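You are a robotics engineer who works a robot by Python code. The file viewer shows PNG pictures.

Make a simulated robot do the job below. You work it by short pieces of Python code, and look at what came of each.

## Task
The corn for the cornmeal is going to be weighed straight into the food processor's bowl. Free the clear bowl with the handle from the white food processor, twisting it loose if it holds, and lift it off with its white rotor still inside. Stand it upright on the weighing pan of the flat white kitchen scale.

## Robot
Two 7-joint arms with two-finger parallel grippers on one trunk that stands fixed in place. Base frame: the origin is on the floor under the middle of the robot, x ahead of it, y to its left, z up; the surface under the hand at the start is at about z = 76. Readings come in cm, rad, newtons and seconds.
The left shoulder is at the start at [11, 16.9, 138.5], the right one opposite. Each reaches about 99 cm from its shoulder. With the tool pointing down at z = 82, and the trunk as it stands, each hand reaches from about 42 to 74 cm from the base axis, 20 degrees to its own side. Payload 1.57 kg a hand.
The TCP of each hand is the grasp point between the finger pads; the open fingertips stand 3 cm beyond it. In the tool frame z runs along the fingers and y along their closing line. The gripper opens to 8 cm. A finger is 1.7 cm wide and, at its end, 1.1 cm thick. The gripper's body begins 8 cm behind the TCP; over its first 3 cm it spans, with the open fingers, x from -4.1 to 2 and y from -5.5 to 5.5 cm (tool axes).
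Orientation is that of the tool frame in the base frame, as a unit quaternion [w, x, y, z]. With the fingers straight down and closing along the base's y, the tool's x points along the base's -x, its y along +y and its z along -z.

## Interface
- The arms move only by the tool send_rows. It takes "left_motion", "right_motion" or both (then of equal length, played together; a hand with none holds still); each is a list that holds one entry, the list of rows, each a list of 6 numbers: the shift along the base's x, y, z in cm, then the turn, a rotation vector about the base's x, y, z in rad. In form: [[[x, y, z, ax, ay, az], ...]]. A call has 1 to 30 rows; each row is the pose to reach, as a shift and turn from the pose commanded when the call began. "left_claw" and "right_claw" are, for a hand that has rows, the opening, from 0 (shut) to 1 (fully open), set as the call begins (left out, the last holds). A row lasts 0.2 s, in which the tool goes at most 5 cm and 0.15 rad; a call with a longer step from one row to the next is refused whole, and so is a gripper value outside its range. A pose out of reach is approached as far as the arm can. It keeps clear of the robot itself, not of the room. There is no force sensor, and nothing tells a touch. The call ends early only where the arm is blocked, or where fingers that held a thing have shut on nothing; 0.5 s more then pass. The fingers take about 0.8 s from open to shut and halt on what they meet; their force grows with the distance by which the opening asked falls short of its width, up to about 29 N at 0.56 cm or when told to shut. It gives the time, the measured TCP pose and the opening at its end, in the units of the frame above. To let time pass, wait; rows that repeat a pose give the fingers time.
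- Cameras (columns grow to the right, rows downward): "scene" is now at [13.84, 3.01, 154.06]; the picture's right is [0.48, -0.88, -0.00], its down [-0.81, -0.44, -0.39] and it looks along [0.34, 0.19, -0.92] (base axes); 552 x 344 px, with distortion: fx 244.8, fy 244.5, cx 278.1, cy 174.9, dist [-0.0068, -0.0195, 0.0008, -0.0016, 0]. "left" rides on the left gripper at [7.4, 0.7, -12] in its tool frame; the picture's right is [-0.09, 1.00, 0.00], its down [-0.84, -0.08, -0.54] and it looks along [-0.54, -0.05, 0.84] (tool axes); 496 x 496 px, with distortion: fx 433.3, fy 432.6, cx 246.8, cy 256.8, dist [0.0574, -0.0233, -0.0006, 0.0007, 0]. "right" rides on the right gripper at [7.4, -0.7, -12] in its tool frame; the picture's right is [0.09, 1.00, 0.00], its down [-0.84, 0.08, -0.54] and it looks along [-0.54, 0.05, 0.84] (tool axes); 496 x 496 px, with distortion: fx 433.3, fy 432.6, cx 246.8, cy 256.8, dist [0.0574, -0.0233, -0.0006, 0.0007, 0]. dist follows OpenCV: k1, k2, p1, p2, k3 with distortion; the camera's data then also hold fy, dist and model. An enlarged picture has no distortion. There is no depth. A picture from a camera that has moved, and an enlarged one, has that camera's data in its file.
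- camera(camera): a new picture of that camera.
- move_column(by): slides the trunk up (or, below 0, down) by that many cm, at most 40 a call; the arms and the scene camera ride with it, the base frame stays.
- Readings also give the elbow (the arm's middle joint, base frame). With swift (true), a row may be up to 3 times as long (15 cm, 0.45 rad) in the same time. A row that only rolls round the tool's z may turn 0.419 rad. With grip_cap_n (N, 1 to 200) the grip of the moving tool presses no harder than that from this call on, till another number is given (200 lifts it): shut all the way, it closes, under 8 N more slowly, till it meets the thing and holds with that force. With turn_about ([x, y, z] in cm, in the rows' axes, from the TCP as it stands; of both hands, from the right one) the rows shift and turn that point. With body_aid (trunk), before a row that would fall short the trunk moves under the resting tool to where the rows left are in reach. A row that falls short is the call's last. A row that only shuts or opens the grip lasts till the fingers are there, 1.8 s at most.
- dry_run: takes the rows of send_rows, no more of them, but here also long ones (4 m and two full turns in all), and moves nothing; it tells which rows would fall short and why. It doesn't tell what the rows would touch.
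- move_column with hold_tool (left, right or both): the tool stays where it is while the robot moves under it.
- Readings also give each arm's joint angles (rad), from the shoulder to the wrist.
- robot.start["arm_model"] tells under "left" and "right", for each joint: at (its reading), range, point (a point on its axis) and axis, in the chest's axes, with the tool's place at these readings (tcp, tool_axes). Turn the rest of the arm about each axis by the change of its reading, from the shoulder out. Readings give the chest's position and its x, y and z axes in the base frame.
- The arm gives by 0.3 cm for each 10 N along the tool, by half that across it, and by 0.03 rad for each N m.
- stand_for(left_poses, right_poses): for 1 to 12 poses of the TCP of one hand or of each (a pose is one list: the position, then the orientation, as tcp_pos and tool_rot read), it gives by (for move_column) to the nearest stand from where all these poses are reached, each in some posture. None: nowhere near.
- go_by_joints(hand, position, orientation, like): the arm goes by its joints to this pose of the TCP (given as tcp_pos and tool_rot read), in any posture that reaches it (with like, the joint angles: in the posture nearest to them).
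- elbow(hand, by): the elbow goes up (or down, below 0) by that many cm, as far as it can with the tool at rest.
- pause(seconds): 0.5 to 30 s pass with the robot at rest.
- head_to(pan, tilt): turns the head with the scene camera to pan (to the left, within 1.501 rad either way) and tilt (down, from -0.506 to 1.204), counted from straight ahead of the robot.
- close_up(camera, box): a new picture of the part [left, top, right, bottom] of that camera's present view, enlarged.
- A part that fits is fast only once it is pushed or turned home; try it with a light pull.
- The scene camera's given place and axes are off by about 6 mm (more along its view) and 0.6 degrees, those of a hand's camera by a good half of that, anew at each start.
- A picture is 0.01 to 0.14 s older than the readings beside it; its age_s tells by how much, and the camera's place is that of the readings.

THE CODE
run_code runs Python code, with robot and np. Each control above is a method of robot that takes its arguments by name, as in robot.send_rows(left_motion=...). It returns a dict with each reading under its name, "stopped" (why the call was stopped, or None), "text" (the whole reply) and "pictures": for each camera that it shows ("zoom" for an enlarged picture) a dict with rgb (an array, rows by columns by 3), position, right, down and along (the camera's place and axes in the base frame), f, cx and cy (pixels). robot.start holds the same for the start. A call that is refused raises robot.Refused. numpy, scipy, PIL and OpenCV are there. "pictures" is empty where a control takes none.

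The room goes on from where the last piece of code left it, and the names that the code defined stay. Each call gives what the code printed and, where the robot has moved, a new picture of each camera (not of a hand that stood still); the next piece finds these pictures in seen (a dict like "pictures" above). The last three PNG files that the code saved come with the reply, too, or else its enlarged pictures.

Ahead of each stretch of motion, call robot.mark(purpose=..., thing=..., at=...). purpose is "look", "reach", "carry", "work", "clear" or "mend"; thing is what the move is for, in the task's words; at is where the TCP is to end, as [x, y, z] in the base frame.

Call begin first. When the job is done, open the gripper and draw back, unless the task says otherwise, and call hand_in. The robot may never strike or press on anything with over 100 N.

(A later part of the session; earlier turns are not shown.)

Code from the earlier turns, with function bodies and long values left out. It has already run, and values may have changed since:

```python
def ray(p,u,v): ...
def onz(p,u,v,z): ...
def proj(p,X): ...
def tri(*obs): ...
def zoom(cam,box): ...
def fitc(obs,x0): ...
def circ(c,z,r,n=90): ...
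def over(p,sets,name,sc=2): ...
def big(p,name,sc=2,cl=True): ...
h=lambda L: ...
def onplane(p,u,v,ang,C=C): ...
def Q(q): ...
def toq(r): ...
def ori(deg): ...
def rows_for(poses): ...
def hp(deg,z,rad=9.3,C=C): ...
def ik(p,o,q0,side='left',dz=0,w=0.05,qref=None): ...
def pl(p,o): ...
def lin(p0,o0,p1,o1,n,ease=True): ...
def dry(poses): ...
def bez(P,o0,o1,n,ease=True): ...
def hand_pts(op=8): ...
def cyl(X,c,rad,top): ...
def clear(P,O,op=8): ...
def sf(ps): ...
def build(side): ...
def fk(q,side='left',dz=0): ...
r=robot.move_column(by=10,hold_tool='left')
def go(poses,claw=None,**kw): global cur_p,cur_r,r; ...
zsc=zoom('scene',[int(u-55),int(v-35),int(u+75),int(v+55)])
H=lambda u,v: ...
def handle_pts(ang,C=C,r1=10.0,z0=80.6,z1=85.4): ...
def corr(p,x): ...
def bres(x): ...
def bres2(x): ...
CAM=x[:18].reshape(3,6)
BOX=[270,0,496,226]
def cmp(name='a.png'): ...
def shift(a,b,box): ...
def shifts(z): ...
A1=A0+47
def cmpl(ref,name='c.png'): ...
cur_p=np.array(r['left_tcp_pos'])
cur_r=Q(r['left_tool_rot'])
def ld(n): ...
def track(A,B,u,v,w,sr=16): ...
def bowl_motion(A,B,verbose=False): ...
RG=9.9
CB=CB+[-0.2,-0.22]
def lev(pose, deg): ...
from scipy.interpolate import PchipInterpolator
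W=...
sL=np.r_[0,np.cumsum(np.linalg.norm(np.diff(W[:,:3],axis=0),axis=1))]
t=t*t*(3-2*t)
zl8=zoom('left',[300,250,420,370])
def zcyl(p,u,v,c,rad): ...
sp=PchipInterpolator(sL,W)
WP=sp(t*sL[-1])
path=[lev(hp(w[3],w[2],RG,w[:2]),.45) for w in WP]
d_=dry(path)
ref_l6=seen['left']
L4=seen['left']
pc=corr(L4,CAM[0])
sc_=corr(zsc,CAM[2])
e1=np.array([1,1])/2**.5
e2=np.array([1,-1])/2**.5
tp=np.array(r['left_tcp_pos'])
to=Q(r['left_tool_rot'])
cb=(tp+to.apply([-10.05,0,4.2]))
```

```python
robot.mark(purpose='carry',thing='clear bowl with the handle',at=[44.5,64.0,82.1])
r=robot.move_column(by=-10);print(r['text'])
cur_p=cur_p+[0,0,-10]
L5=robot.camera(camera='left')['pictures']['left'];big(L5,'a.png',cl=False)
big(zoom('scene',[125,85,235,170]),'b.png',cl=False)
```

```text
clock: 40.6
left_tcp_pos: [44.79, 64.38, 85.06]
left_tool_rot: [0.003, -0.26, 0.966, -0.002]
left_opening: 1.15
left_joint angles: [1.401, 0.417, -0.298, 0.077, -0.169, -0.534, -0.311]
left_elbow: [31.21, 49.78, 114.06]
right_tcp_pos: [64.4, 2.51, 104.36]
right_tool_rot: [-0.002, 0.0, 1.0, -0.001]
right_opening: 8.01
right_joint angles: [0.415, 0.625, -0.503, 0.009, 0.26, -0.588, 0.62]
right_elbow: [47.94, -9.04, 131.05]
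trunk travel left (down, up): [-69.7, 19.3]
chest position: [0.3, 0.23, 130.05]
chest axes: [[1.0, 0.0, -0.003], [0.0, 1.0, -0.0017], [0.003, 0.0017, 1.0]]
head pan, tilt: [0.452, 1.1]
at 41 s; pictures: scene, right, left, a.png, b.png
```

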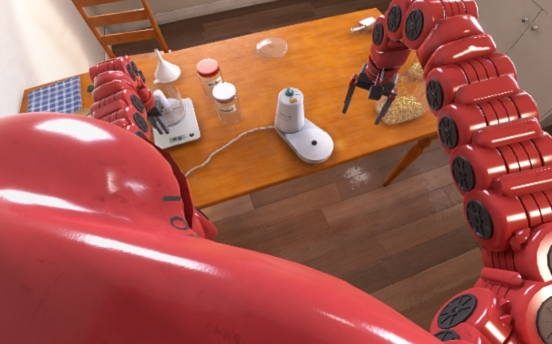

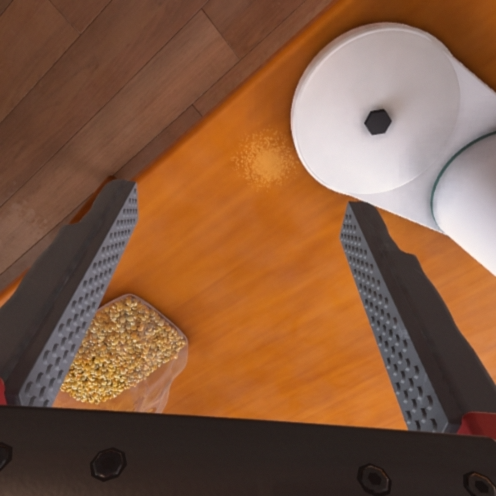

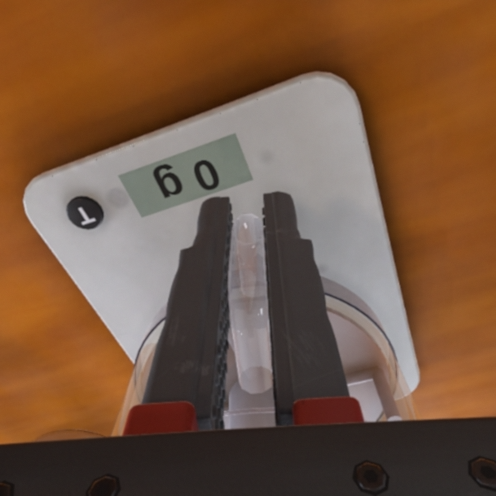

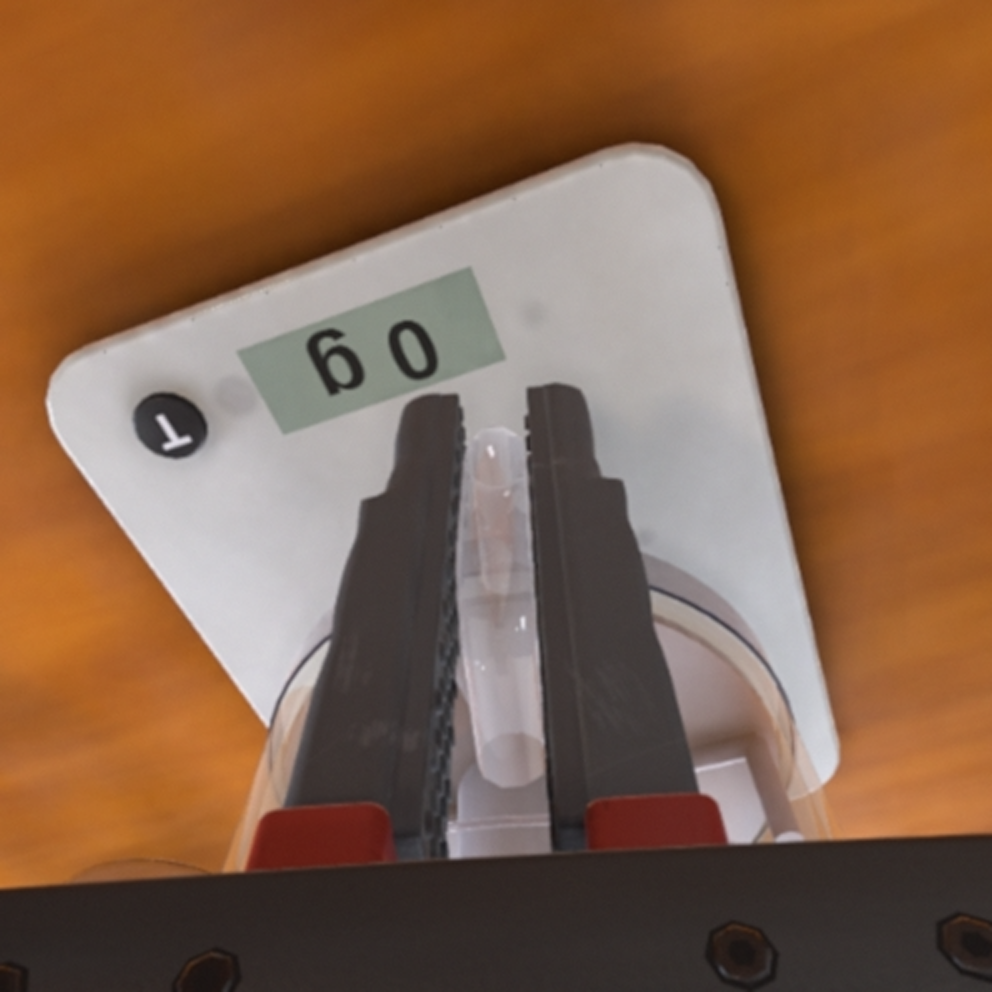

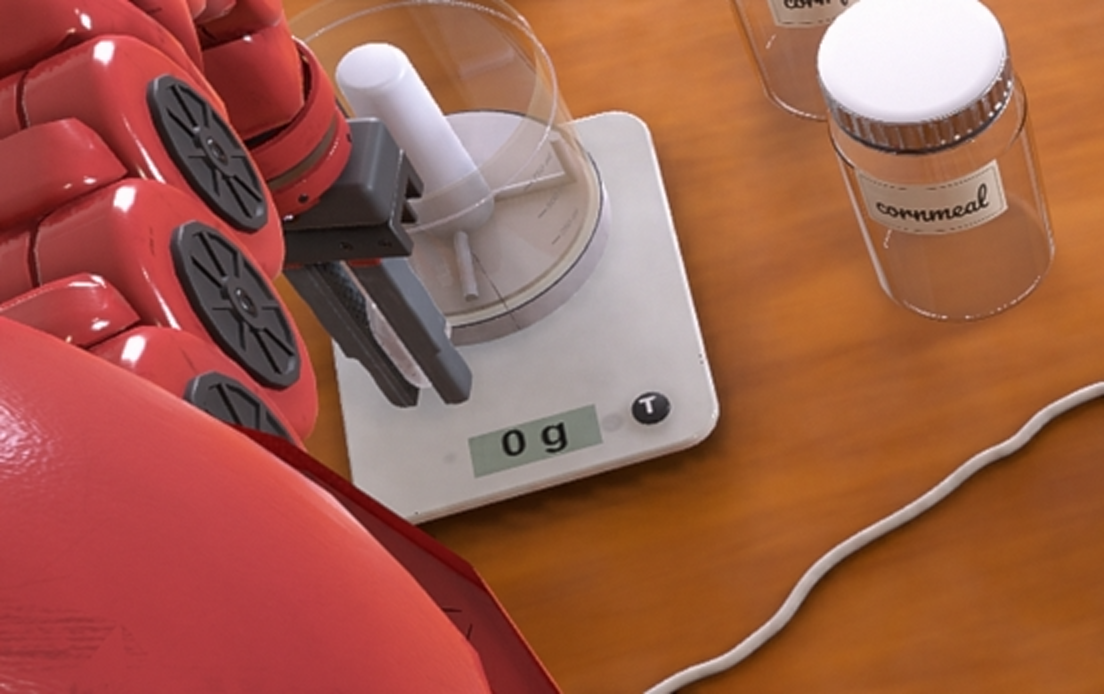

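```python
p5=corr(L5,CAM[0]);p4=corr(L4,CAM[0]);zs=[]
for a_,b_ in (((505,241),(506,359)),((343,302),(284,435)),((481,171),(471,266)),((312,235),(237,350))):
    X,e=tri((p4,*H(*a_)),(p5,*H(*b_)));print(X,e);zs.append(X[2])
g=lev(hp(210,82.1,RG,(53.05,68.75)),.25)
path=bez([cur_p,[*g[0][:2],83.2],[*g[0][:2],82.5],g[0]],cur_r,g[1],8)
d_=dry(path);print(d_)
if 'every row' in d_ and abs(np.mean(zs)-77.85)<0.5:
    robot.mark(purpose='carry',thing='clear bowl with the handle',at=[float(x) for x in g[0]])
    go(path)
    big(zoom('scene',[135,85,225,160]),'b.png',cl=False)
```

```text
[44.74 64.82 78.  ] [0.0, 0.0]
[49.03 60.65 77.84] [0.01, 0.01]
[43.16 63.21 77.68] [0.01, 0.01]
[47.31 58.97 77.85] [0.0, 0.0]
every row is in reach
stopped None t 43.2 pos [44.51, 64.1, 82.05] err [ 0.03  0.3  -0.05] rot err [-0.26 -0.17  0.13] open 1.15 q [1.382, 0.408, -0.279, 0.061, -0.173, -0.504, -0.316] chest [0.31, 0.24, 130.05]
at 43 s; pictures: scene, left, b.png
```

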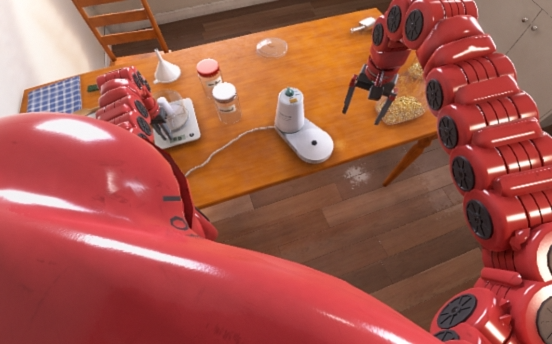

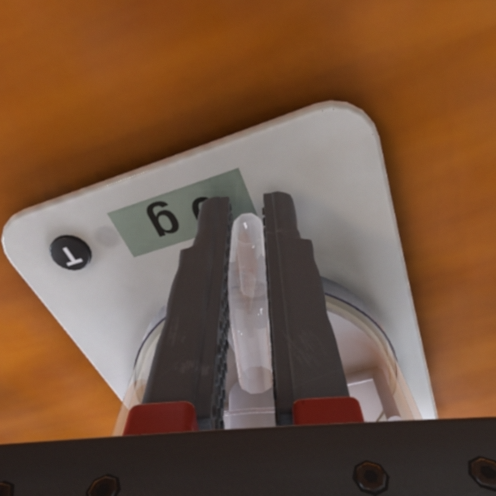

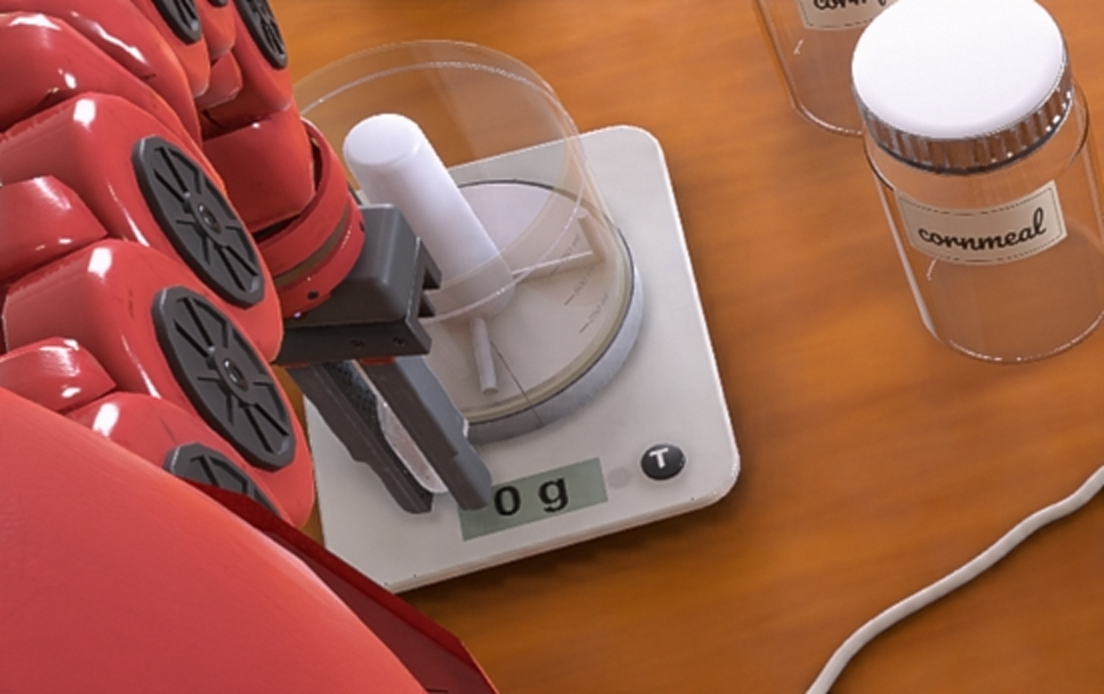

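```python
g=lev(hp(210,81.9,RG,(53.05,68.75)),.05)
robot.mark(purpose='carry',thing='clear bowl with the handle',at=[float(x) for x in g[0]])
go(lin(cur_p,cur_r,*g,2,ease=False))
big(zoom('scene',[135,85,225,160]),'b.png',cl=False)
```

```text
stopped None t 44.3 pos [44.43, 64.11, 82.03] err [-0.05  0.31  0.13] rot err [ 0.14 -0.15  0.02] open 1.15 q [1.367, 0.414, -0.271, 0.052, -0.164, -0.497, -0.312] chest [0.28, 0.19, 130.05]
at 44 s; pictures: scene, b.png
```

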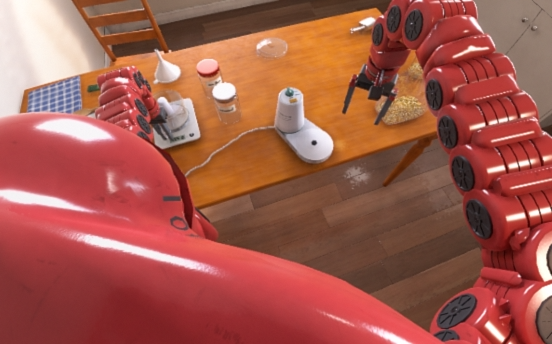

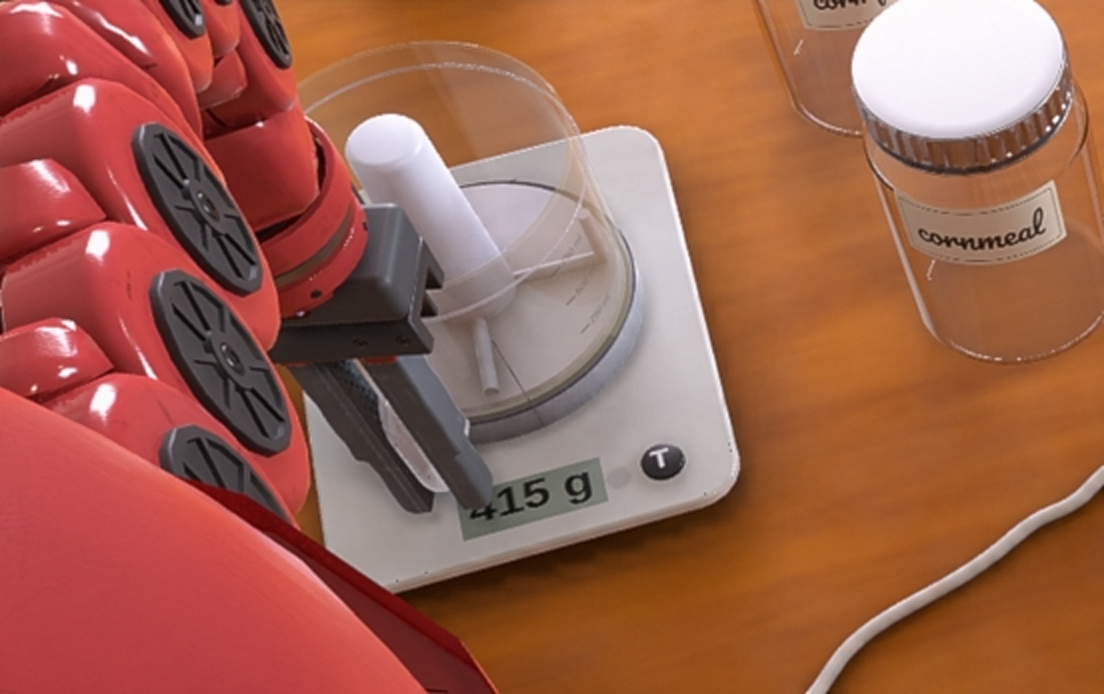

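```python
end=hp(210,95,RG+4.5,(53.05,68.75))
path=[(cur_p,cur_r)]*3+bez([cur_p,cur_p+[-0.8,-0.5,7],end[0]],cur_r,end[1],8)
d_=dry(path);print(d_)
if 'every row' not in d_:
    end=hp(210,93,RG+3,(53.05,68.75));path=[(cur_p,cur_r)]*3+bez([cur_p,cur_p+[-0.8,-0.5,6],end[0]],cur_r,end[1],8);d_=dry(path);print(d_)
if 'every row' in d_:
    robot.mark(purpose='clear',thing='clear bowl with the handle',at=[float(x) for x in end[0]])
    go(path,claw=1.0)
    big(zoom('scene',[135,80,245,160]),'a.png',cl=False)
    big(zoom('scene',[260,80,350,170]),'b.png',cl=False)
```

```text
every row is in reach
stopped None t 47.6 pos [40.53, 61.77, 95.07] err [-0.05  0.22  0.07] rot err [ 0.17 -0.19  0.02] open 8.0 q [1.92, 0.417, -0.637, 0.117, -0.323, -0.639, -0.25] chest [0.48, 0.18, 129.75]
at 48 s; pictures: scene, left, a.png, b.png
```

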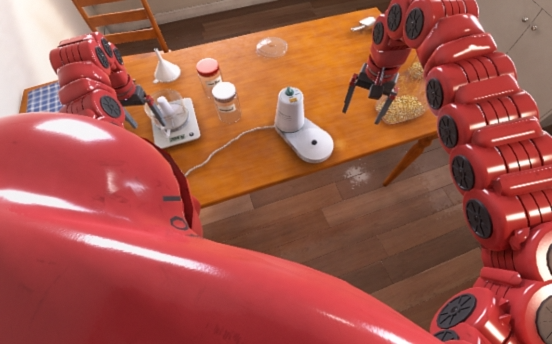

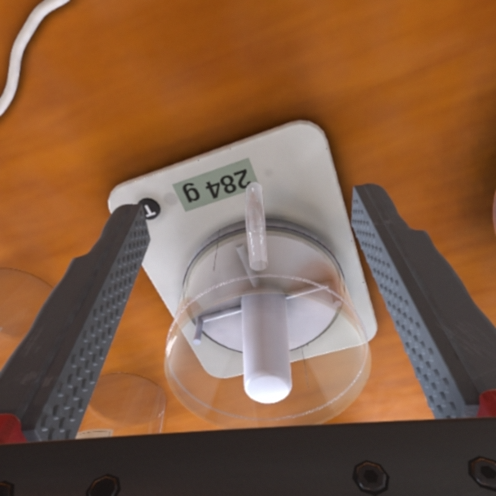

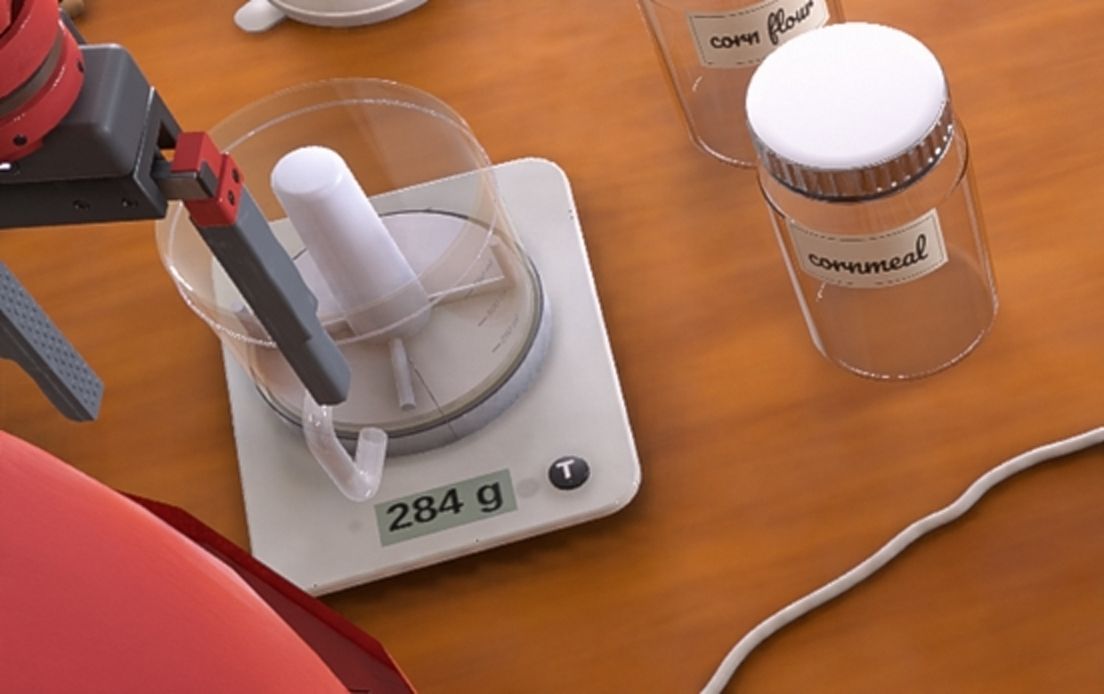

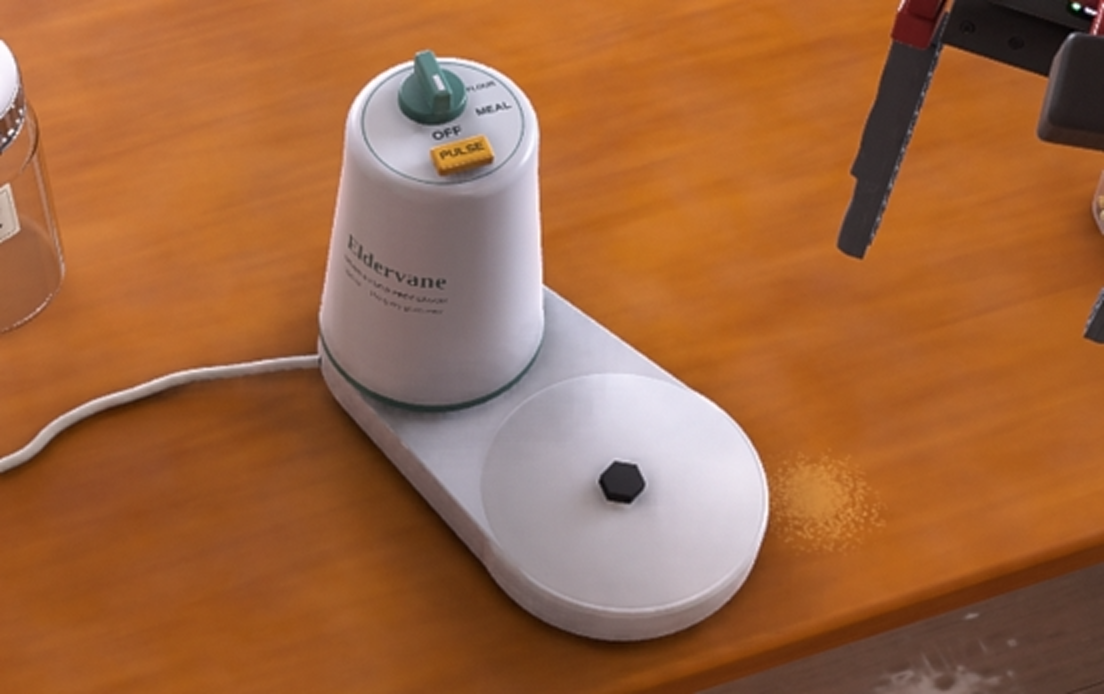

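Request:
hand_in()

```text
Handed in.
```

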